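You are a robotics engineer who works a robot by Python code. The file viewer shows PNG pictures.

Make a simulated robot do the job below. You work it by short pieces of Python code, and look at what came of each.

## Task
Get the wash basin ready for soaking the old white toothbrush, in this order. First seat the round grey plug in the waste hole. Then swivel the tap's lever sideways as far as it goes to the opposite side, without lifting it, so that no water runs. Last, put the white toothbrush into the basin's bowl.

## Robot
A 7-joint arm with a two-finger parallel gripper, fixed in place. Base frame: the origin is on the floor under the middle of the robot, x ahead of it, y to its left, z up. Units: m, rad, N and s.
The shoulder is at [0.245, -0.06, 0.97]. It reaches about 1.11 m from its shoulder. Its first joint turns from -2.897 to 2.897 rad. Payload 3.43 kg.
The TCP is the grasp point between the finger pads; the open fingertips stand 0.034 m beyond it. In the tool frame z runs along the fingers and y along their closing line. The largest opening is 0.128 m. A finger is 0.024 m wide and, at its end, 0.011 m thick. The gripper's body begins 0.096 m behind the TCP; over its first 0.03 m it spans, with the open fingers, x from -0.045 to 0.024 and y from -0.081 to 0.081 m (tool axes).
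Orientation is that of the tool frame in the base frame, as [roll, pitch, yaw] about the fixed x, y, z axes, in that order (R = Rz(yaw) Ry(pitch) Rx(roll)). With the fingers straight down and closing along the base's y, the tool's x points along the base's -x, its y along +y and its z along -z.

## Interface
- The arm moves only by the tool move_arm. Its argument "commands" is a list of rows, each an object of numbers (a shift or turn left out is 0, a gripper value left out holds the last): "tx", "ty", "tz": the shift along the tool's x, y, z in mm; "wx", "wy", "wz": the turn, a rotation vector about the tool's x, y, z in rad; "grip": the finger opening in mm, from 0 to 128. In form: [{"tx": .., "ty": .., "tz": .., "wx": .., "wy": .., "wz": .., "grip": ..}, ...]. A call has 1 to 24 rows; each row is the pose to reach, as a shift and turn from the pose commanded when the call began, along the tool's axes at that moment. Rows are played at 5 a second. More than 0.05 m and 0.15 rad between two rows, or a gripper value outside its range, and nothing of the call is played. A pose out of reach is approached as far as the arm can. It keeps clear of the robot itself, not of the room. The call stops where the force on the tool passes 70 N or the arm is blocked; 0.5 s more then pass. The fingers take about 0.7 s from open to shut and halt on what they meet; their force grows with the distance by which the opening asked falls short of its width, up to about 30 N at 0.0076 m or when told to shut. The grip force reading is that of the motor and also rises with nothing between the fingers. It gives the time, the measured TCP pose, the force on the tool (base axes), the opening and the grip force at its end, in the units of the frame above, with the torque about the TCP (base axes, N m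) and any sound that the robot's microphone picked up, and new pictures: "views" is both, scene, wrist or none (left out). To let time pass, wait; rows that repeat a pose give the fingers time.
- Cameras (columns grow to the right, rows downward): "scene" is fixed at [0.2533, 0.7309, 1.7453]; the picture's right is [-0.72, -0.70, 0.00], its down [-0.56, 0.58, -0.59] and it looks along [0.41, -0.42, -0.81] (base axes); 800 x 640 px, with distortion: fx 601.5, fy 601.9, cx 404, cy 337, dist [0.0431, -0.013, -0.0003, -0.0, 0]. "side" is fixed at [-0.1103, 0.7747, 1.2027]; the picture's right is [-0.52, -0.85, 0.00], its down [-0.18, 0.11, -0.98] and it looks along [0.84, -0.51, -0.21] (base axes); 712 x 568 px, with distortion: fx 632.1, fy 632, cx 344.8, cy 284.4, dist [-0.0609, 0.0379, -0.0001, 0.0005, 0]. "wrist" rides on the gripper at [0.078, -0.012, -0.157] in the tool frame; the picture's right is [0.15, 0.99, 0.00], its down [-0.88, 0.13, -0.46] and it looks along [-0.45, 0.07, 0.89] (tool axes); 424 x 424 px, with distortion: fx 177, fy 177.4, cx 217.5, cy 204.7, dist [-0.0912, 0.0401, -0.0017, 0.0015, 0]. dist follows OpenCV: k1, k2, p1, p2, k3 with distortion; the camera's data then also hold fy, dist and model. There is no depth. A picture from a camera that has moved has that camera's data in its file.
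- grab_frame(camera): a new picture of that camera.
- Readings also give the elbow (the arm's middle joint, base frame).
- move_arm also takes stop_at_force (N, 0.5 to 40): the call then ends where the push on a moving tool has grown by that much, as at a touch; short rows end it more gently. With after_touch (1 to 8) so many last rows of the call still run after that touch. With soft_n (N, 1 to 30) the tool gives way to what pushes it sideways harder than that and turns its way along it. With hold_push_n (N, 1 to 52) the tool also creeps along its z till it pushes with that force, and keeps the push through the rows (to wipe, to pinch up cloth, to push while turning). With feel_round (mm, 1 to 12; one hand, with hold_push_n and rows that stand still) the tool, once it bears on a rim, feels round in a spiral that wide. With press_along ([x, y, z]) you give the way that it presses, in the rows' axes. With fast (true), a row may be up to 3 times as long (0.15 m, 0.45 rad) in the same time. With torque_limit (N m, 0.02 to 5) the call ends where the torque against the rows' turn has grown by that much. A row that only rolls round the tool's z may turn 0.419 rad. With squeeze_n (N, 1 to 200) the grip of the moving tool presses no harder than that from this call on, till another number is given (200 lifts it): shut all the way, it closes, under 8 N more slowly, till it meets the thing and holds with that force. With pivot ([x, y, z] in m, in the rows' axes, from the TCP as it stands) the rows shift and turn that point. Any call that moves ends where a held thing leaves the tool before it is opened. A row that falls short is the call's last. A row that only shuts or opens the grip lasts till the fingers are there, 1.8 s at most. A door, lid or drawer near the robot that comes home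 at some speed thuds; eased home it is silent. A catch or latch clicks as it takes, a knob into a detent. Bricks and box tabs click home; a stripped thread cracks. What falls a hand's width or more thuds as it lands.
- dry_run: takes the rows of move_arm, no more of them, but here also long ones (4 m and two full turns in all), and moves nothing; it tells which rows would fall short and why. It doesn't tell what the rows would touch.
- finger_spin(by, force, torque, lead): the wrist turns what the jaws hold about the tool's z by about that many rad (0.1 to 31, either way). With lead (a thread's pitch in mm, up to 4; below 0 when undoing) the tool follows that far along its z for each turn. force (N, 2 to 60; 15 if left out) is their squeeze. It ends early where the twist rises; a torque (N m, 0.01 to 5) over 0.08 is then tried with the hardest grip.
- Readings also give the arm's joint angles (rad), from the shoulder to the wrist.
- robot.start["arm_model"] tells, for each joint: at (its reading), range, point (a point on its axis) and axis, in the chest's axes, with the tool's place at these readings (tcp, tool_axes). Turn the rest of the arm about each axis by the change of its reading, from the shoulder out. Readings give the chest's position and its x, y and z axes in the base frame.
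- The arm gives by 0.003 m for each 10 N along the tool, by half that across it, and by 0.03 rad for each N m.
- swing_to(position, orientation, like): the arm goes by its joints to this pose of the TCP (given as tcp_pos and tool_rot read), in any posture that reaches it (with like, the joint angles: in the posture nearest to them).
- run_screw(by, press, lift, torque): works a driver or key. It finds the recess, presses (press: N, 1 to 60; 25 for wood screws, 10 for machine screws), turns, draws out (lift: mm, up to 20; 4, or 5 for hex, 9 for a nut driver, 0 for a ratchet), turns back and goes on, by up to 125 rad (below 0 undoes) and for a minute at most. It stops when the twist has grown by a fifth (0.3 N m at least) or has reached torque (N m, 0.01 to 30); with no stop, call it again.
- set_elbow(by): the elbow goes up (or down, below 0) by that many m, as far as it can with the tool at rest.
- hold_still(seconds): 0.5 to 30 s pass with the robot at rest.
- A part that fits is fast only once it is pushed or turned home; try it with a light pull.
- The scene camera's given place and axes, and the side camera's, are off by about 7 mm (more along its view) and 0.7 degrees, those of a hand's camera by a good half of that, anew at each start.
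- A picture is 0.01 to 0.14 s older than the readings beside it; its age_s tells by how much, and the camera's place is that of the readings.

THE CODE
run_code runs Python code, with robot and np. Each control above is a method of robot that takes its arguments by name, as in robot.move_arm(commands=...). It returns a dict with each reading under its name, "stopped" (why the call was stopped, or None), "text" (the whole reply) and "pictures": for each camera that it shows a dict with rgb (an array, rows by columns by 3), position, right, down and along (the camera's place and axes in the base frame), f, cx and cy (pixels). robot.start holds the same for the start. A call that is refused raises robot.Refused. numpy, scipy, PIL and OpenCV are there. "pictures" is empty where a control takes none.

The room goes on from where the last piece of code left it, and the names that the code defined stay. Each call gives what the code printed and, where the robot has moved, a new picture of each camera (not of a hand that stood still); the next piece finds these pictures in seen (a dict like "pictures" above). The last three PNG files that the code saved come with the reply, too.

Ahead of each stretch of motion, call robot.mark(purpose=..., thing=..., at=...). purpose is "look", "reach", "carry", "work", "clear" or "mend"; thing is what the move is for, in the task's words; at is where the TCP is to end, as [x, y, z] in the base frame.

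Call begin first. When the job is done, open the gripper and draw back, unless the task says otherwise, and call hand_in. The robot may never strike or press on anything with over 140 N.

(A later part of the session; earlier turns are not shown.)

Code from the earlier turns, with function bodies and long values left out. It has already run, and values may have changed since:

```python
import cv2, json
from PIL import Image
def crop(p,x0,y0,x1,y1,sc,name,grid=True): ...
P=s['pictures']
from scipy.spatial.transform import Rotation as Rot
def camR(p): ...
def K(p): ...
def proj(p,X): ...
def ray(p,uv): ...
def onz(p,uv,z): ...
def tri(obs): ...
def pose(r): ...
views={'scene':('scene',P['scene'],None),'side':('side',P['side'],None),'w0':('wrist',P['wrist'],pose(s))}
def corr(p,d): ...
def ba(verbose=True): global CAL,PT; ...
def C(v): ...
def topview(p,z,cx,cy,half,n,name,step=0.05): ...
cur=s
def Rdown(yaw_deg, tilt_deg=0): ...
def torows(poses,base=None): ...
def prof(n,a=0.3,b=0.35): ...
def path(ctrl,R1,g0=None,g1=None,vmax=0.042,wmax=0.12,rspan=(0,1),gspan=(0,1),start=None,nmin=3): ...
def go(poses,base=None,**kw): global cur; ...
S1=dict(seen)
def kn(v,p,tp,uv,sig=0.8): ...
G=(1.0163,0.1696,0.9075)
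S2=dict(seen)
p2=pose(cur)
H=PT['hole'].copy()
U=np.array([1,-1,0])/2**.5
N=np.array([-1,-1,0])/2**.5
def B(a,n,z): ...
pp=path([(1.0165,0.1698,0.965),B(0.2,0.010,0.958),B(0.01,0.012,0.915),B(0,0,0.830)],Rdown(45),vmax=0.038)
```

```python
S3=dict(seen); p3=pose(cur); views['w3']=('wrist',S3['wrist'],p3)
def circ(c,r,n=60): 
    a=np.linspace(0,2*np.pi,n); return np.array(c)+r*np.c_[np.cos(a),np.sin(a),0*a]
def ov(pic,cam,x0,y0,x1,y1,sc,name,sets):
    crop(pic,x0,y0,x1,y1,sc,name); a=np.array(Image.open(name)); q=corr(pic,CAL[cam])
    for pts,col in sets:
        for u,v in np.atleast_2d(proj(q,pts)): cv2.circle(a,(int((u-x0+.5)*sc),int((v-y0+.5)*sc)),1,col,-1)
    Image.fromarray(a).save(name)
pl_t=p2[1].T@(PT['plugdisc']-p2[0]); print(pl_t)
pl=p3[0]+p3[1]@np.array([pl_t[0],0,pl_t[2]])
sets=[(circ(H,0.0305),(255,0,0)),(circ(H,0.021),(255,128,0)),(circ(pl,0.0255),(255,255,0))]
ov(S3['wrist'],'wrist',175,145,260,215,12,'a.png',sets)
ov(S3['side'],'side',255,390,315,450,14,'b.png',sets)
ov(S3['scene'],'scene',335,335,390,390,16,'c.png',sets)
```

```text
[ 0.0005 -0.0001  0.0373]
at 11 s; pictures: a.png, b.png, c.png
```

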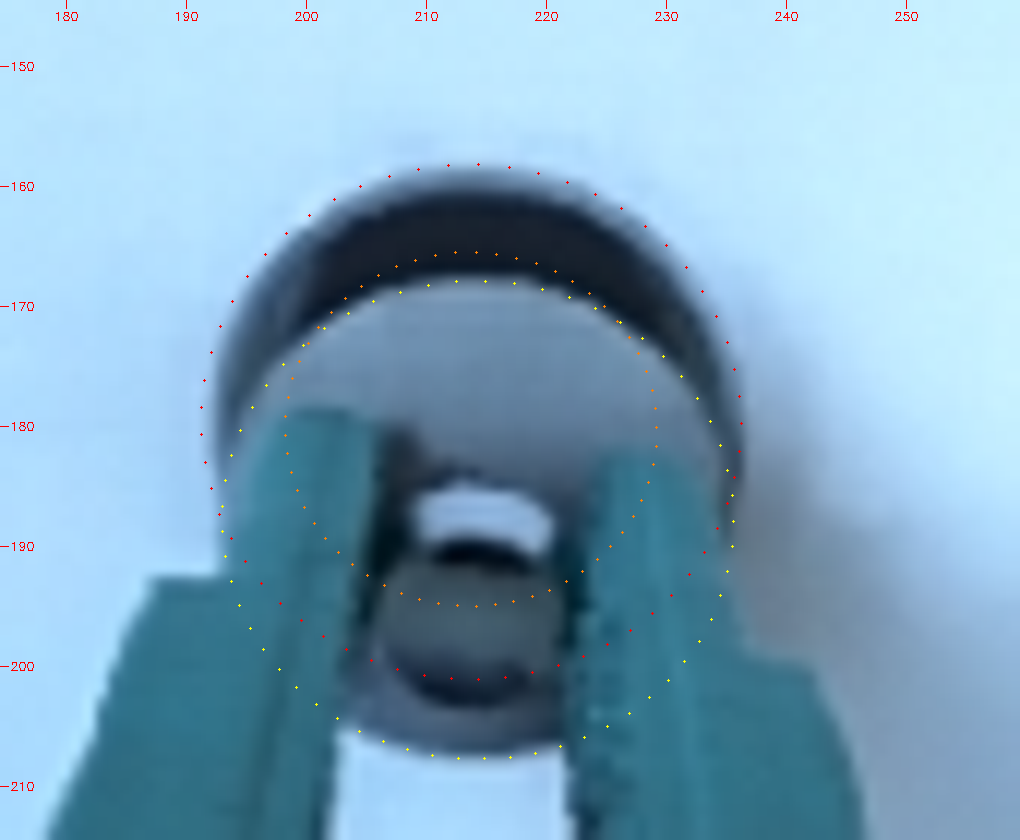

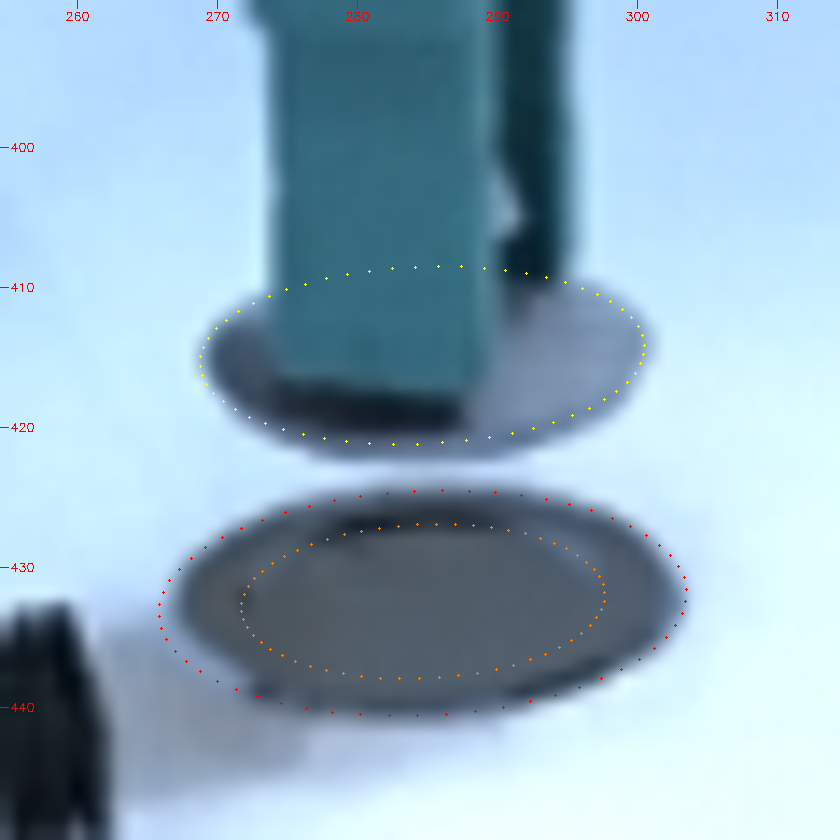

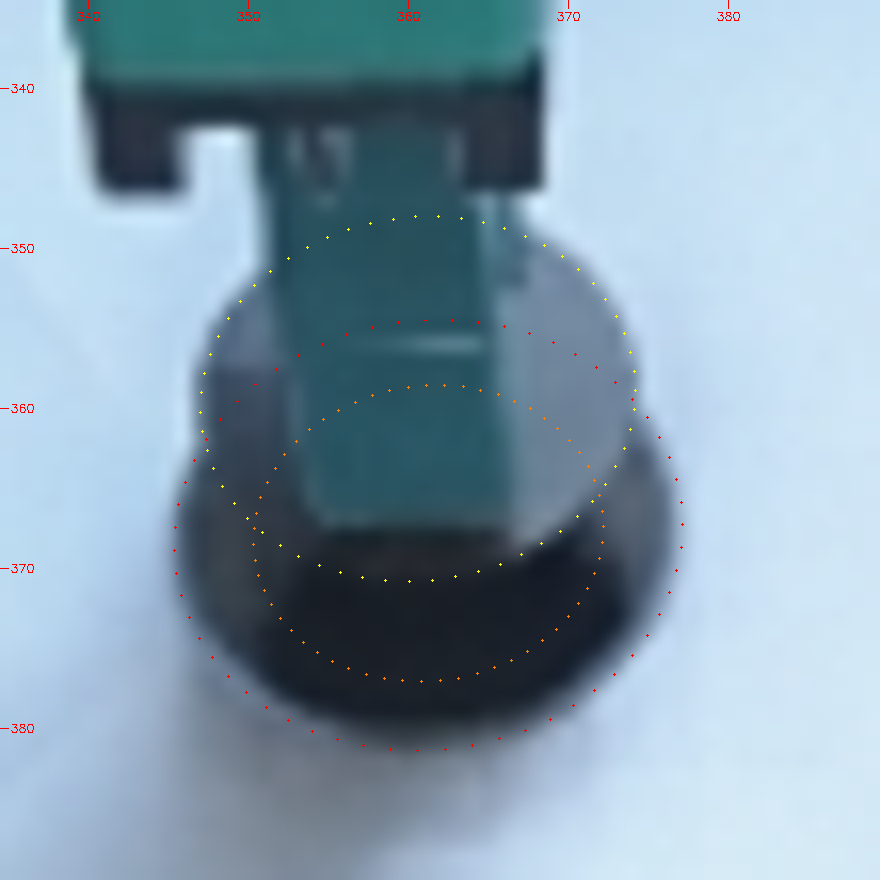

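```python
t0,R0=pose(cur); xy=t0[:2]+np.array([0.0009,0.0009])
robot.mark(purpose='carry',thing='round grey plug',at=[float(xy[0]),float(xy[1]),0.798])
zs=[0.823,0.818,0.813,0.809,0.806,0.804,0.802,0.8005,0.799,0.7975,0.796,0.7945,0.793]
r=go([((xy[0],xy[1],z),Rdown(45),None) for z in zs],stop_at_force=7)
```

```text
time_s: 13.6
tcp_pos: [0.7547, 0.3545, 0.8023]
tool_rot: [-3.138, -0.002, -2.362]
force: [0.5, -0.9, 1.1]
ft_torque: [0.0, 0.0, 0.01]
grip_width: 0.0201
finger_force: 23.0
joint angles: [-0.785, 0.677, -0.152, 1.621, -0.122, 0.836, -0.021]
elbow: [0.4734, 0.16, 1.3018]
joints allow a turn about the tool's z of: [3.665, -3.491]
 
stopped in row 12: the force on the tool changed by as much as was asked; the commanded pose now lies on the row's line, as far along as the tool got stopped: stopped in row 12: the force on the tool changed by as much as was asked; the commanded pose now lies on the row's line, as far along as the tool got
at 14 s; pictures: scene, wrist, side
```

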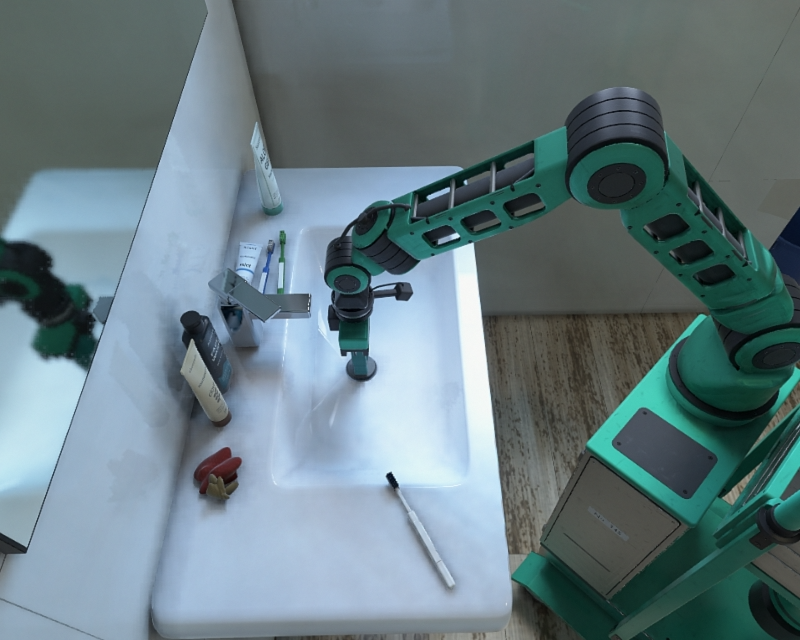

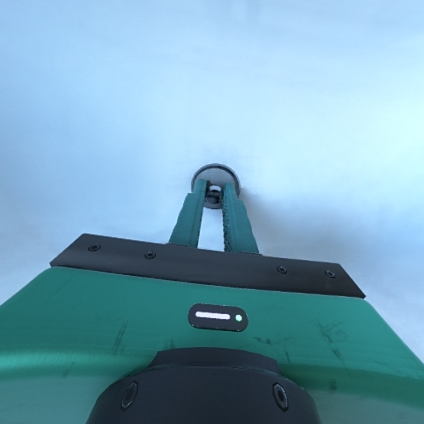

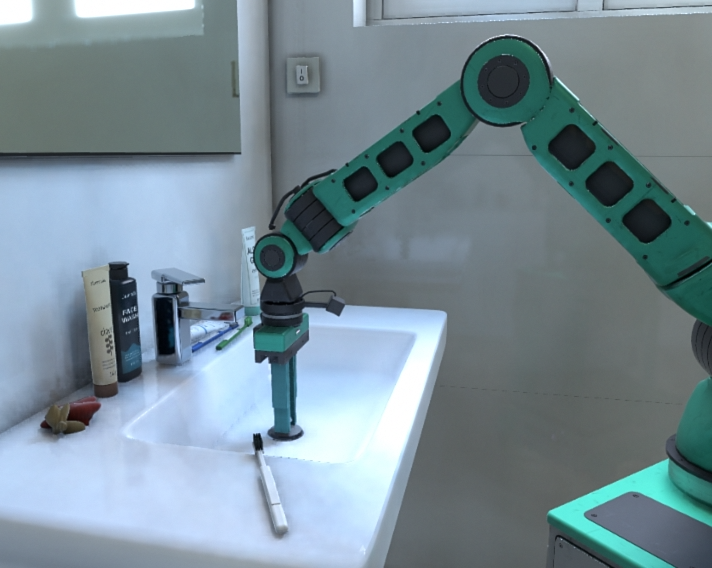

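```python
def showplug():
    p=pose(cur); pl=p[0]+p[1]@np.array([pl_t[0],0,pl_t[2]]); print(pl,H)
    sets=[(circ(H,0.0305),(255,0,0)),(circ(pl,0.0255),(255,255,0))]
    ov(seen['wrist'],'wrist',175,150,260,220,12,'a.png',sets)
    ov(seen['side'],'side',255,405,315,450,16,'b.png',sets)
    ov(seen['scene'],'scene',335,340,390,390,16,'c.png',sets)
showplug()
```

```text
[0.7544 0.354  0.765 ] [0.7552 0.3538 0.7586]
at 14 s; pictures: a.png, b.png, c.png
```

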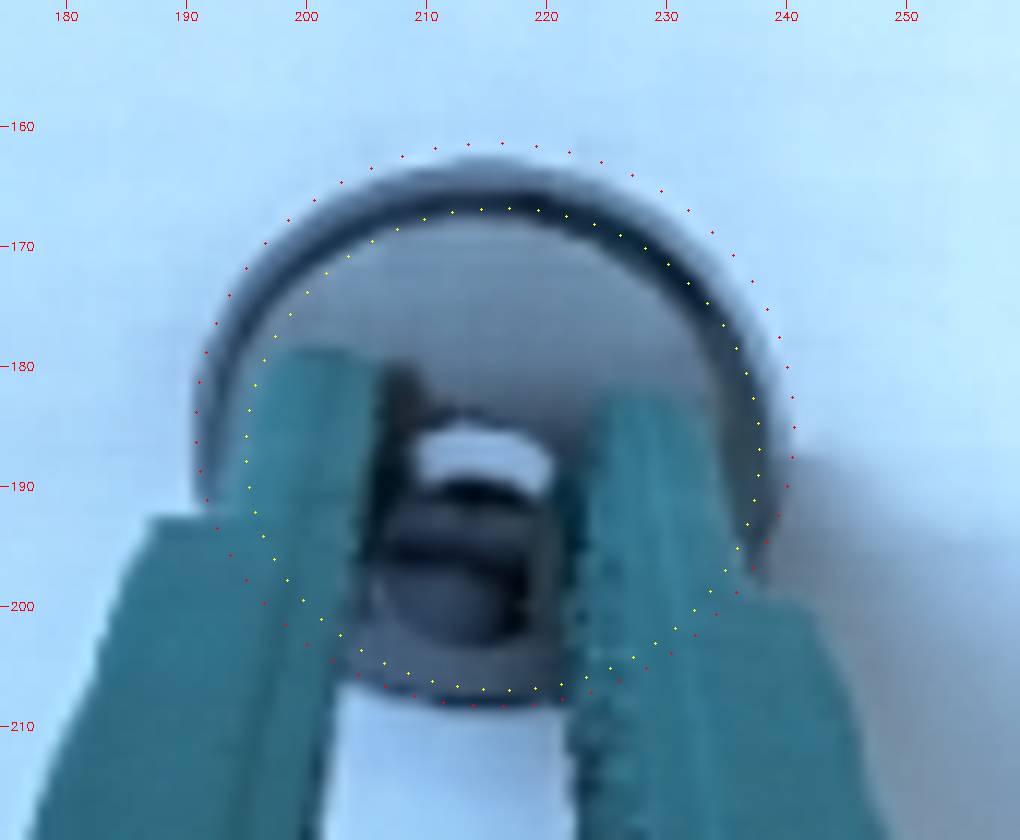

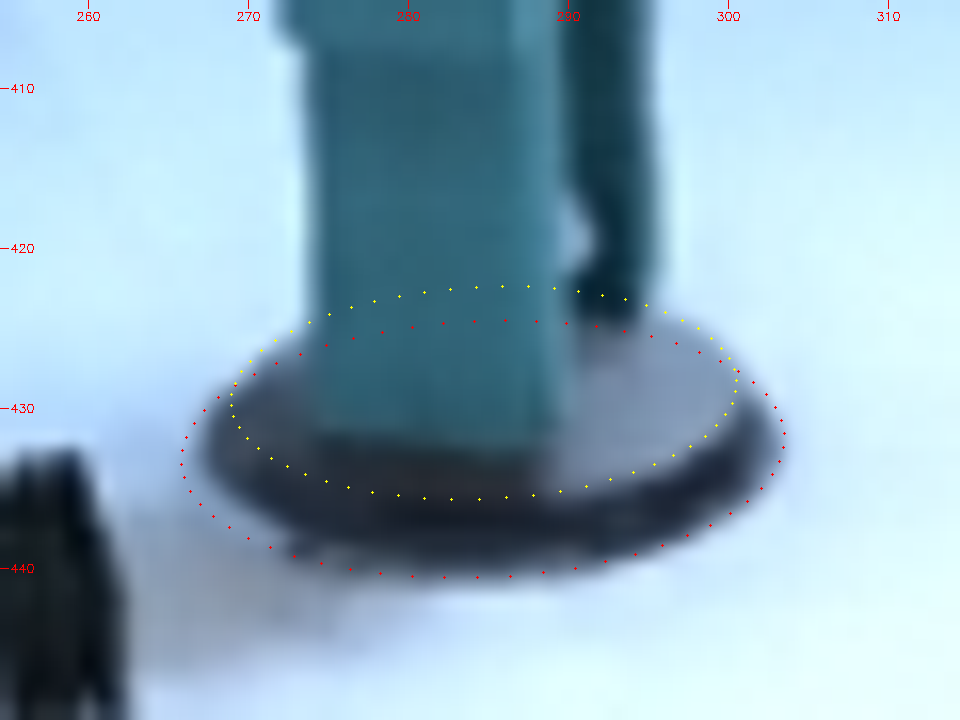

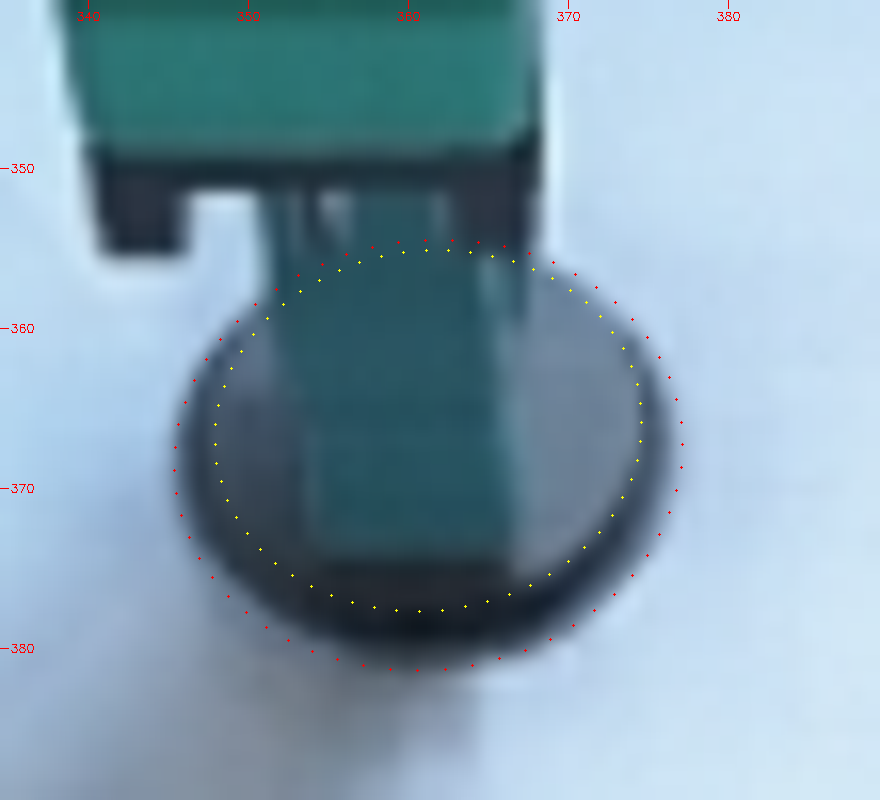

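```python
# tool pose from the wrist picture's camera data
Rcs=[];tcs=[]
for v in ('w0','w1','w2','w3'):
    _,p,(t,R)=views[v]; Rcs.append(camR(p)@R); tcs.append(R.T@(p['position']-t)); print(v,tcs[-1],Rot.from_matrix(Rcs[-1]).as_rotvec())
Rc=Rcs[0]; tc=tcs[0]
def wpose(p):
    R=camR(p).T@Rc; return np.array(p['position'])-R@tc,R
t,R=wpose(seen['wrist']); print(t,Rot.from_matrix(R).as_euler('xyz'))
def avg(cam,n=6):
    ps=[robot.grab_frame(camera=cam)['pictures'][cam] for _ in range(n)]
    q=dict(ps[-1]); q['rgb']=np.mean([np.asarray(p['rgb'],float) for p in ps],0).round().astype(np.uint8); return q
def bright(p,g=0.6):
    q=dict(p); q['rgb']=(255*(np.asarray(p['rgb'])/255.)**g).astype(np.uint8); return q
A={c:avg(c) for c in ('wrist','side','scene')}
t,R=wpose(A['wrist']); print(t,Rot.from_matrix(R).as_euler('xyz'))
crop(bright(A['side']),255,405,315,450,16,'a.png'); crop(bright(A['wrist']),175,150,260,220,12,'b.png')
c=PT['plugdisc']
ov(S1['side'],'side',285,295,335,330,20,'c.png',[(circ(c,0.0255),(255,255,0)),(circ(c-[0,0,0.003],0.0255),(255,0,0)),(circ(c-[0,0,0.007],0.019),(0,255,0))])
```

```text
w0 [ 0.0767 -0.0111 -0.1561] [ 0.3926  0.3379 -1.3944]
w1 [ 0.0779 -0.0117 -0.1575] [ 0.3888  0.3373 -1.3952]
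w2 [ 0.0754 -0.0125 -0.158 ] [ 0.3904  0.3342 -1.3948]
w3 [ 0.0776 -0.0119 -0.1575] [ 0.3906  0.3337 -1.3946]
[0.7566 0.3526 0.8029] [-3.1365 -0.0039 -2.3604]
[0.7566 0.3526 0.8029] [-3.1365 -0.0039 -2.3604]
at 14 s; pictures: a.png, b.png, c.png
```

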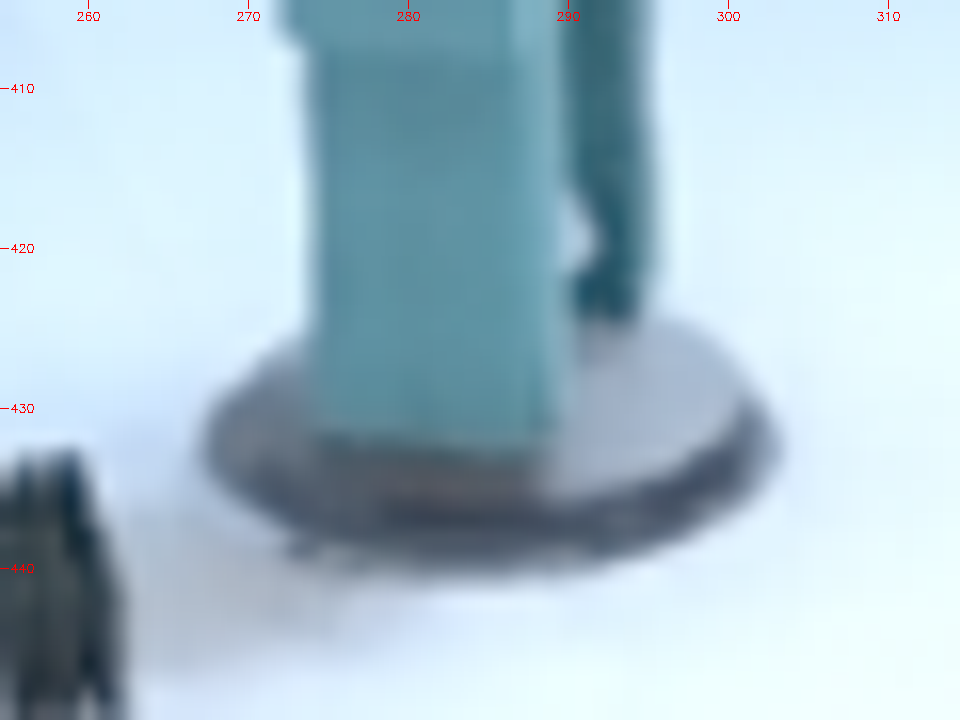

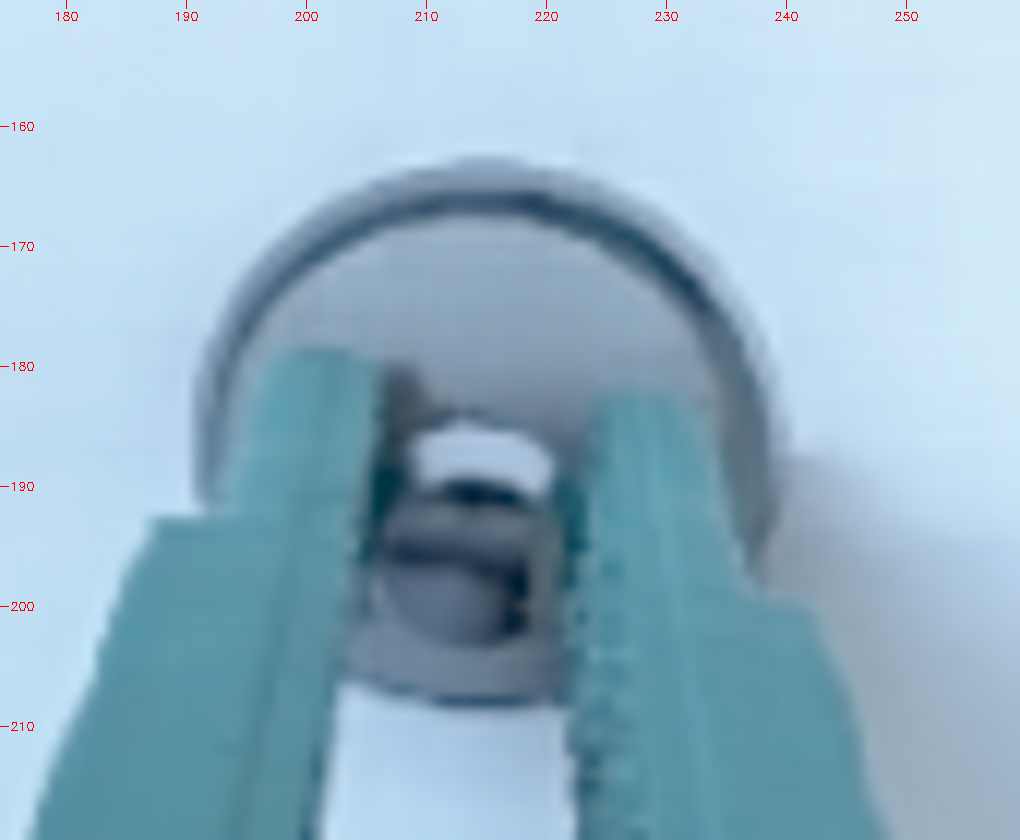

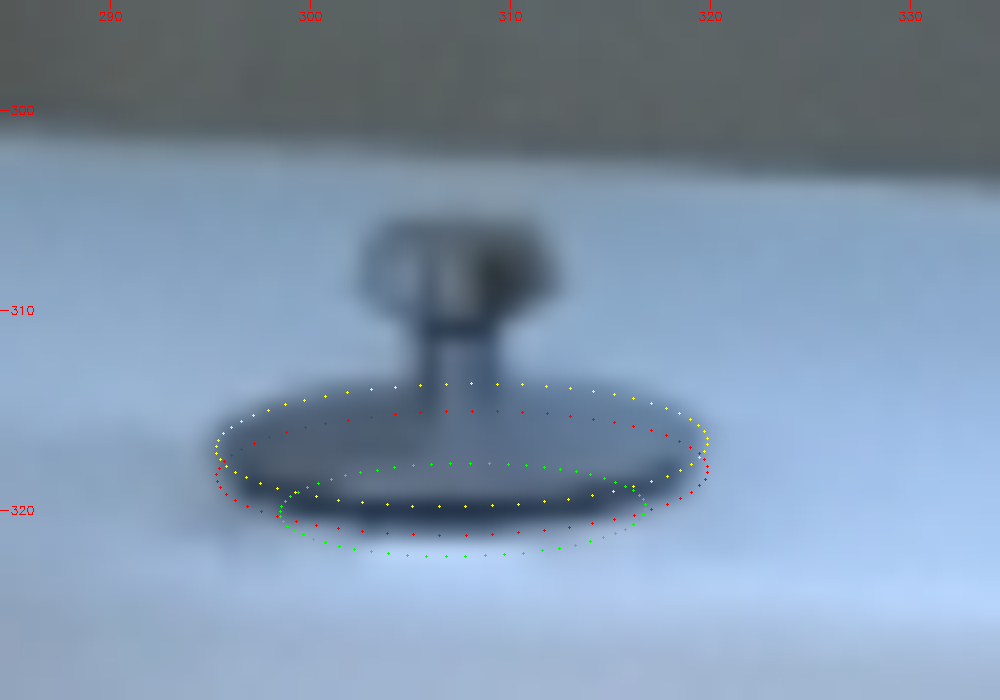

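```python
robot.mark(purpose='work',thing='round grey plug',at=[0.7547,0.3545,0.799])
cur=robot.move_arm(commands=[{}]*5,hold_push_n=12,feel_round=3); print(cur['text'])
```

```text
time_s: 30.5
tcp_pos: [0.7549, 0.3512, 0.8024]
tool_rot: [-3.136, 0.005, -2.378]
force: [3.0, -1.9, 8.5]
mean force: [0.11, -0.46, 7.48]
ft_torque: [-0.08, -0.02, 0.06]
grip_width: 0.0201
finger_force: 22.9
joint angles: [-0.775, 0.668, -0.133, 1.637, -0.101, 0.822, -0.017]
elbow: [0.4742, 0.1546, 1.3023]
joints allow a turn about the tool's z of: [3.665, -3.491]
the tool went since the first touch: [-0.0014, -0.003, 0.0001]
chest position: [0.2586, 0.0003, 0.9672]
chest axes: [[0.9999, 0.0, -0.0136], [0.0, 1.0, 0.0001], [0.0136, -0.0001, 0.9999]]
at 30 s; pictures: scene, wrist, side
```

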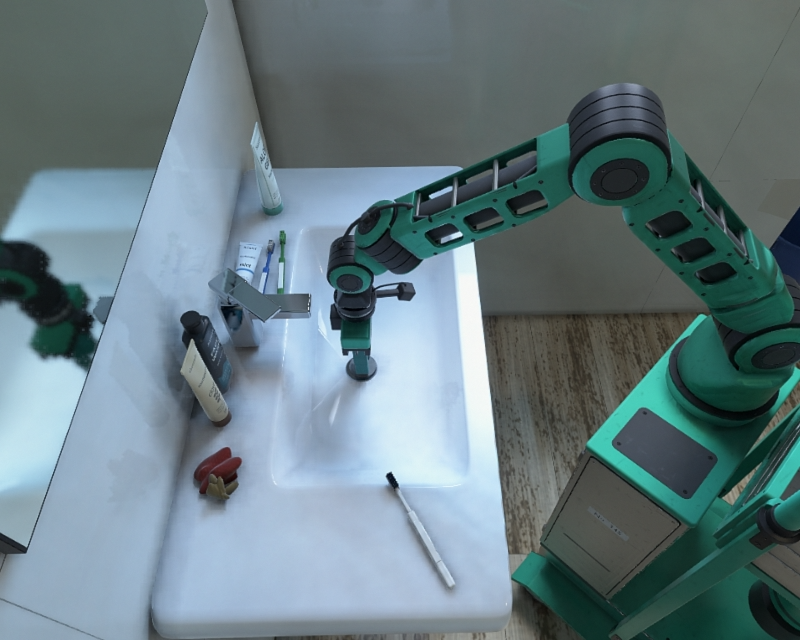

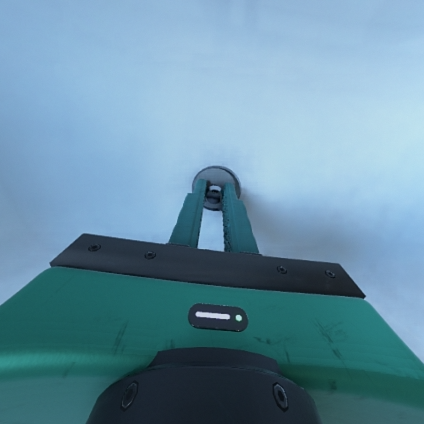

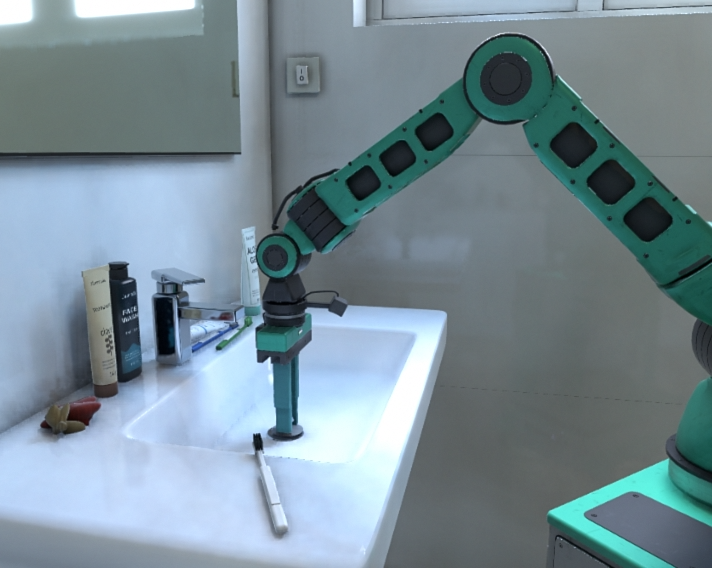

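```python
A0=A
A={c:avg(c) for c in ('wrist','side','scene')}
def pair(c,box,sc,name,L):
    ims=[]
    for a in L:
        crop(bright(a[c]),*box,sc,'t.png'); ims.append(np.array(Image.open('t.png')))
    import os; os.remove('t.png')
    Image.fromarray(np.hstack(ims)).save(name)
pair('side',(260,410,310,448),14,'a.png',[A0,A]); pair('wrist',(185,155,248,218),11,'b.png',[A0,A]); pair('scene',(340,345,385,388),15,'c.png',[A0,A])
```

```text
at 30 s; pictures: a.png, b.png, c.png
```

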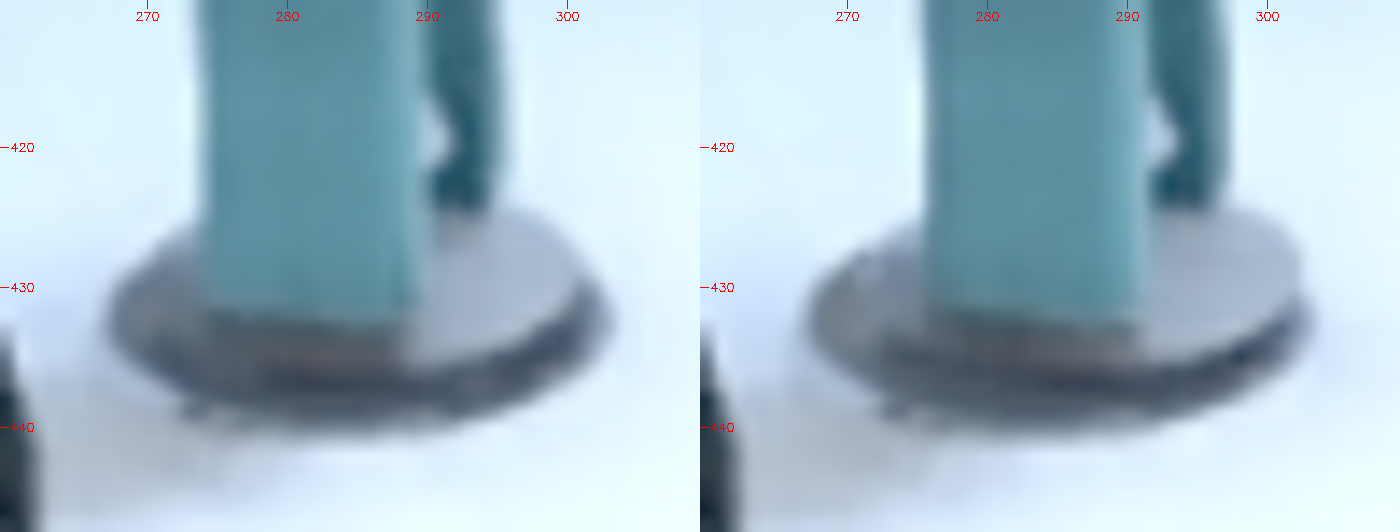

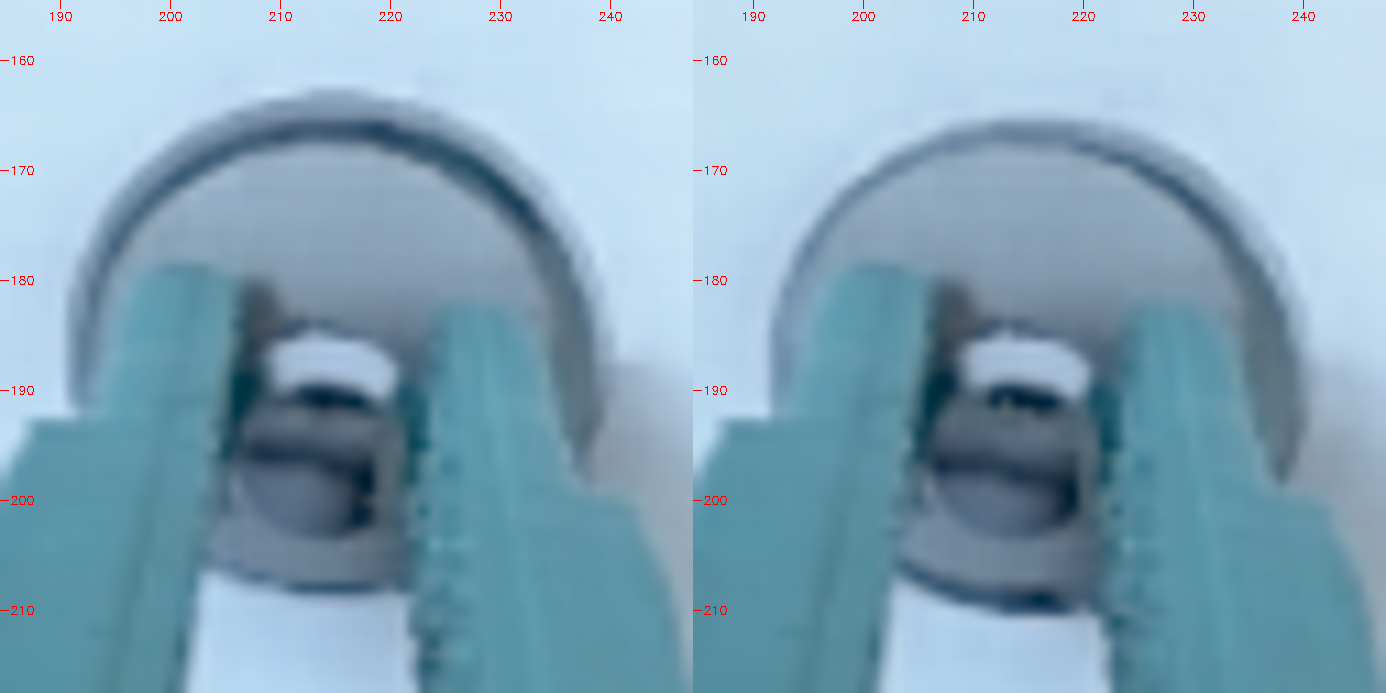

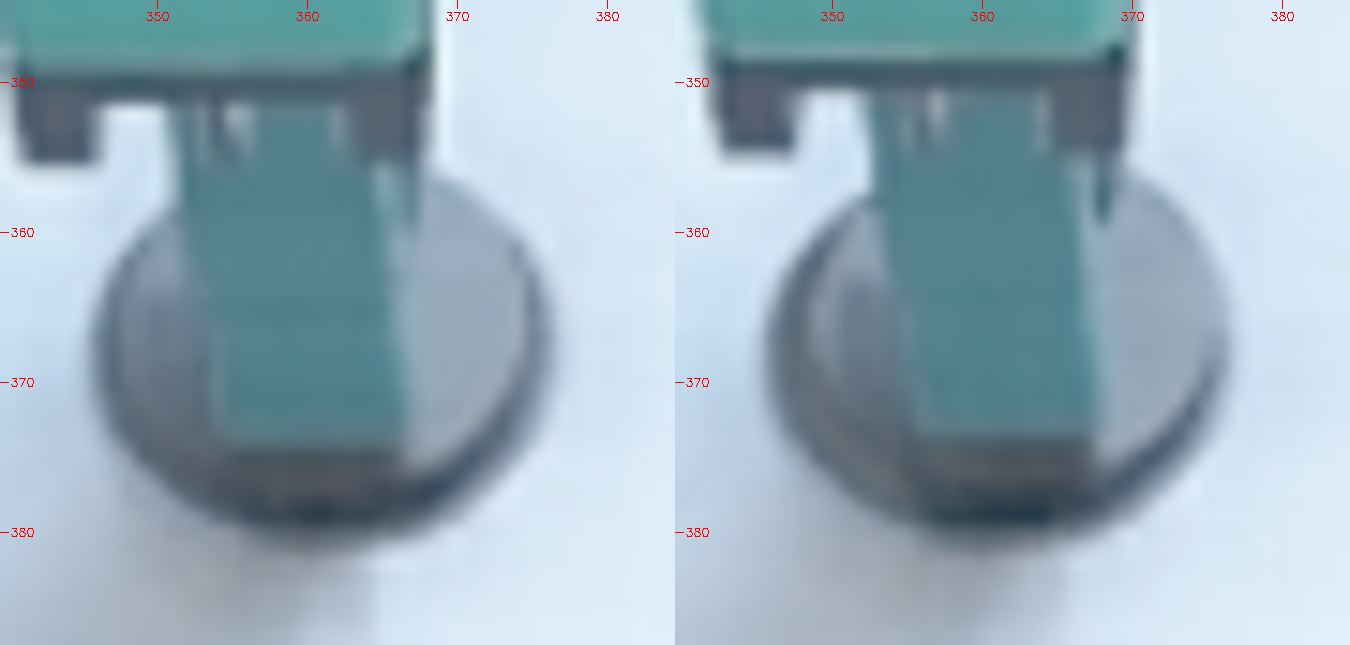

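```python
robot.mark(purpose='work',thing='round grey plug',at=[0.7552,0.3545,0.801])
c=dict(tx=-3.0,ty=1.1)
rows=[dict(tx=-1.0,ty=0.4,tz=-3.2),dict(c,tz=-3.4),dict(c,tz=-2.6),dict(c,tz=-0.5),dict(c,tz=1.8),dict(c,tz=3.5),dict(c,tz=3.5),dict(c,tz=3.5)]
cur=robot.move_arm(commands=rows); print(cur['text'])
A1=A; A={c:avg(c) for c in ('wrist','side','scene')}
pair('side',(260,410,310,448),14,'a.png',[A0,A]); pair('wrist',(185,155,248,218),11,'b.png',[A0,A]); pair('scene',(340,345,385,388),15,'c.png',[A0,A])
```

```text
time_s: 32.1
tcp_pos: [0.7538, 0.3562, 0.8022]
tool_rot: [-3.139, -0.001, -2.361]
force: [-1.9, -0.7, 16.2]
mean force: [-2.31, -1.22, 16.73]
ft_torque: [0.0, 0.01, -0.02]
grip_width: 0.0201
finger_force: 23.4
joint angles: [-0.775, 0.677, -0.129, 1.623, -0.105, 0.834, -0.028]
elbow: [0.4755, 0.1562, 1.2999]
joints allow a turn about the tool's z of: [3.665, -3.491]
chest position: [0.2577, 0.0002, 0.9656]
chest axes: [[0.9999, 0.0, -0.0132], [0.0, 1.0, 0.0002], [0.0132, -0.0002, 0.9999]]
at 32 s; pictures: scene, wrist, side, a.png, b.png, c.png
```

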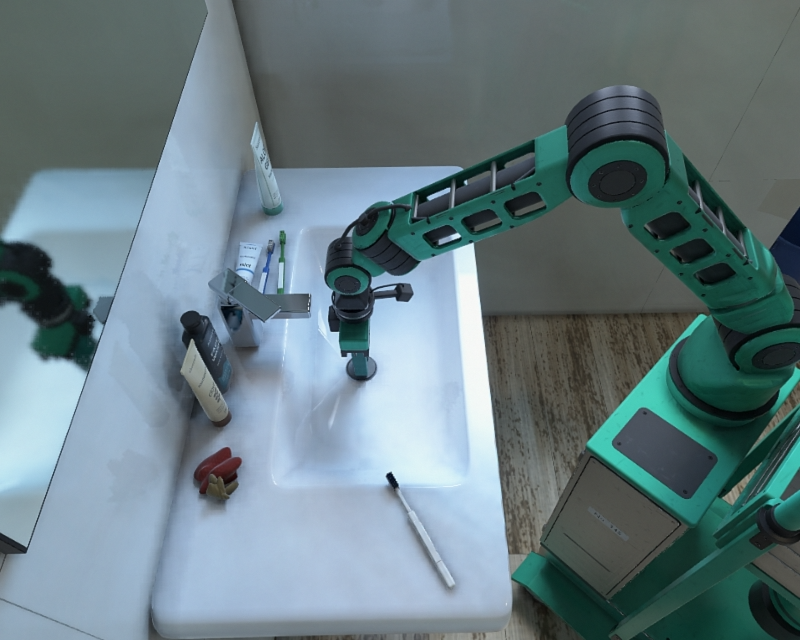

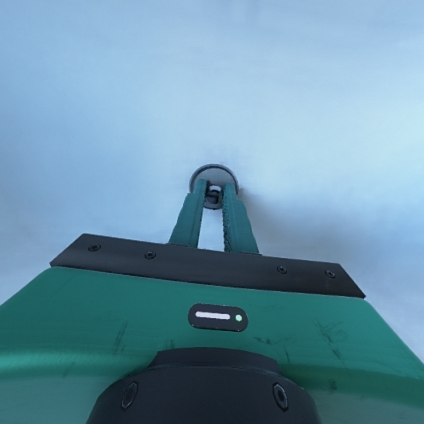

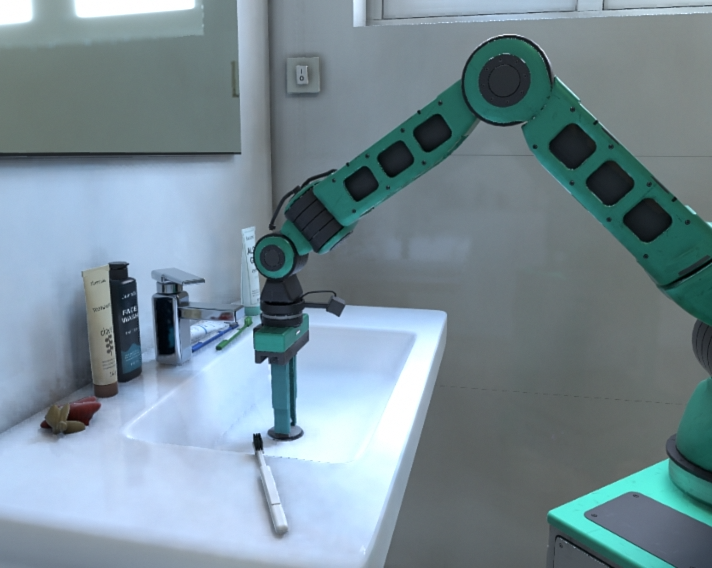

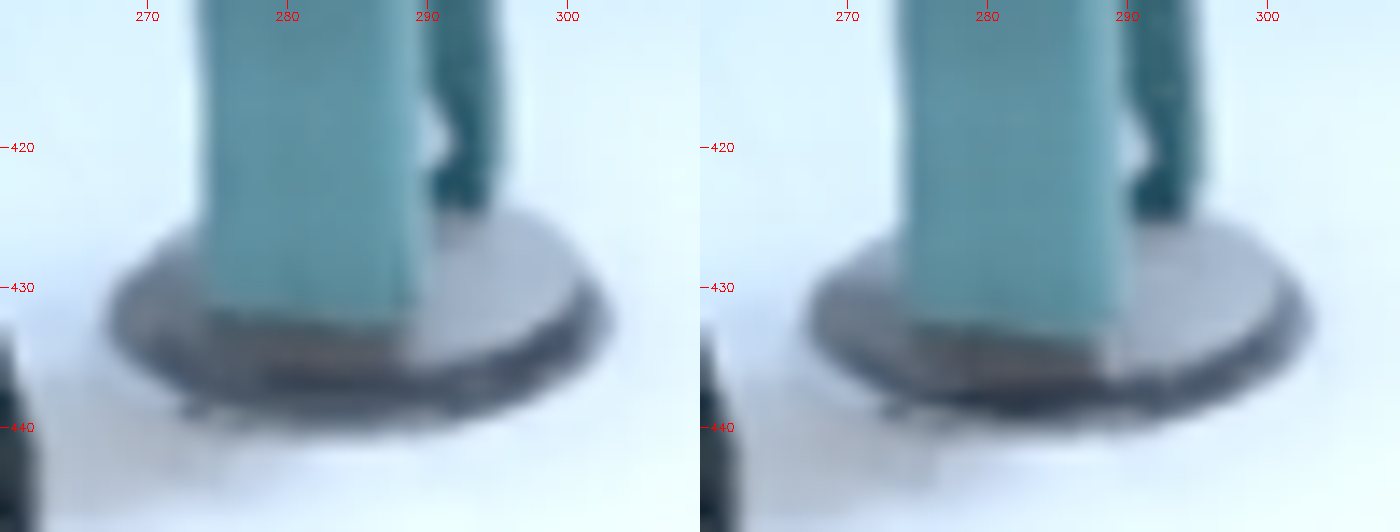

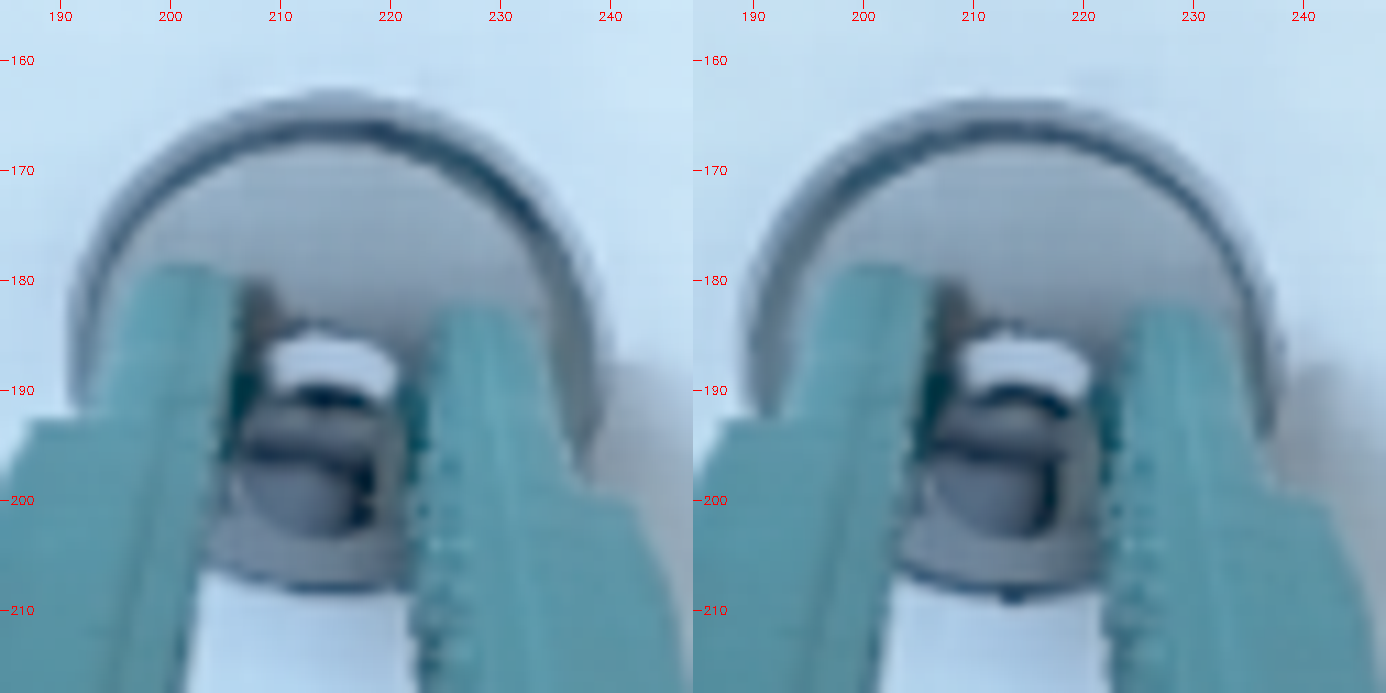

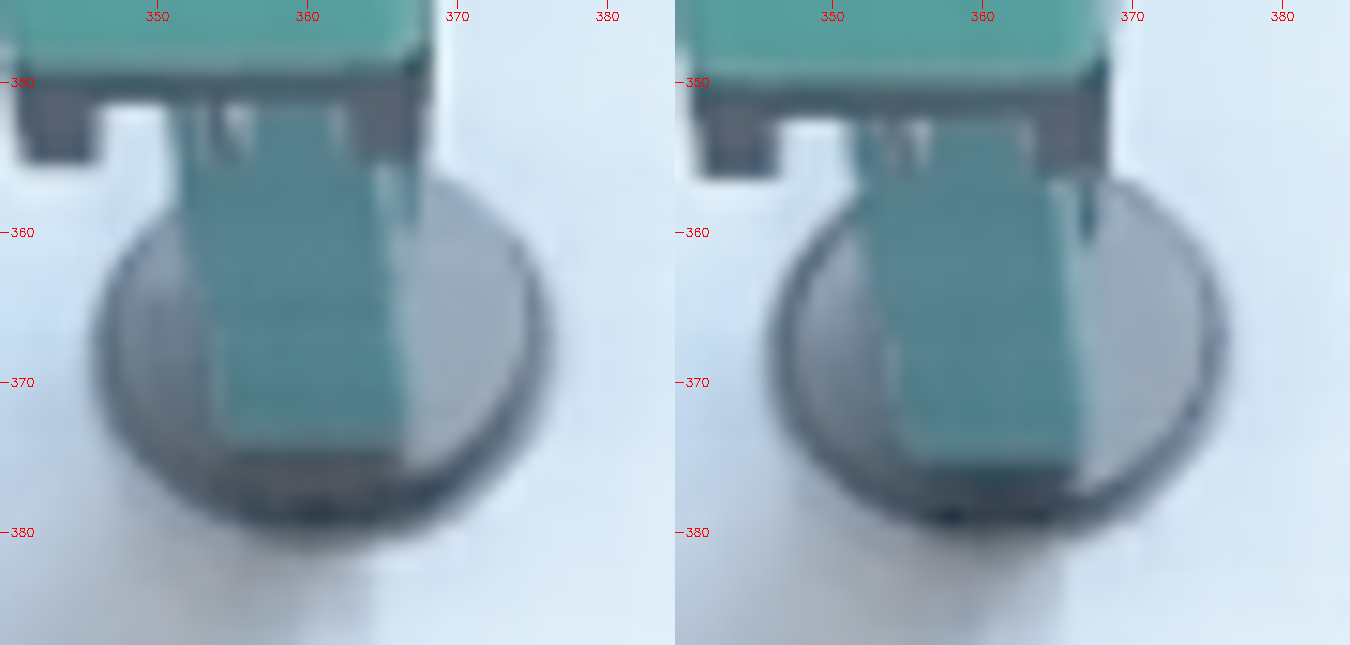

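```python
for n,(a,b) in {'sh end':((450.3,594),(277.5,539)),'sh shoulder':((406.6,517.7),(256.2,476)),'sh head':((388,496),(247,461.5))}.items():
    print(n,tri([(C('scene'),a),(C('side'),b)]))
crop(bright(S3['side']),260,400,310,448,18,'a.png')
crop(bright(P['scene'],0.5),340,350,382,386,22,'b.png')
crop(bright(S2['wrist'],0.5),365,140,415,188,18,'c.png')
```

```text
sh end (array([0.351 , 0.5589, 0.8641]), [array([ 0.4117, -0.2441]), array([-0.7059,  0.1847])])
sh shoulder (array([0.4661, 0.5271, 0.864 ]), [array([-0.4927,  0.2866]), array([ 0.7591, -0.1875])])
sh head (array([0.5096, 0.5207, 0.8597]), [array([ 0.2775, -0.16  ]), array([-0.4146,  0.0981])])
at 32 s; pictures: a.png, b.png, c.png
```

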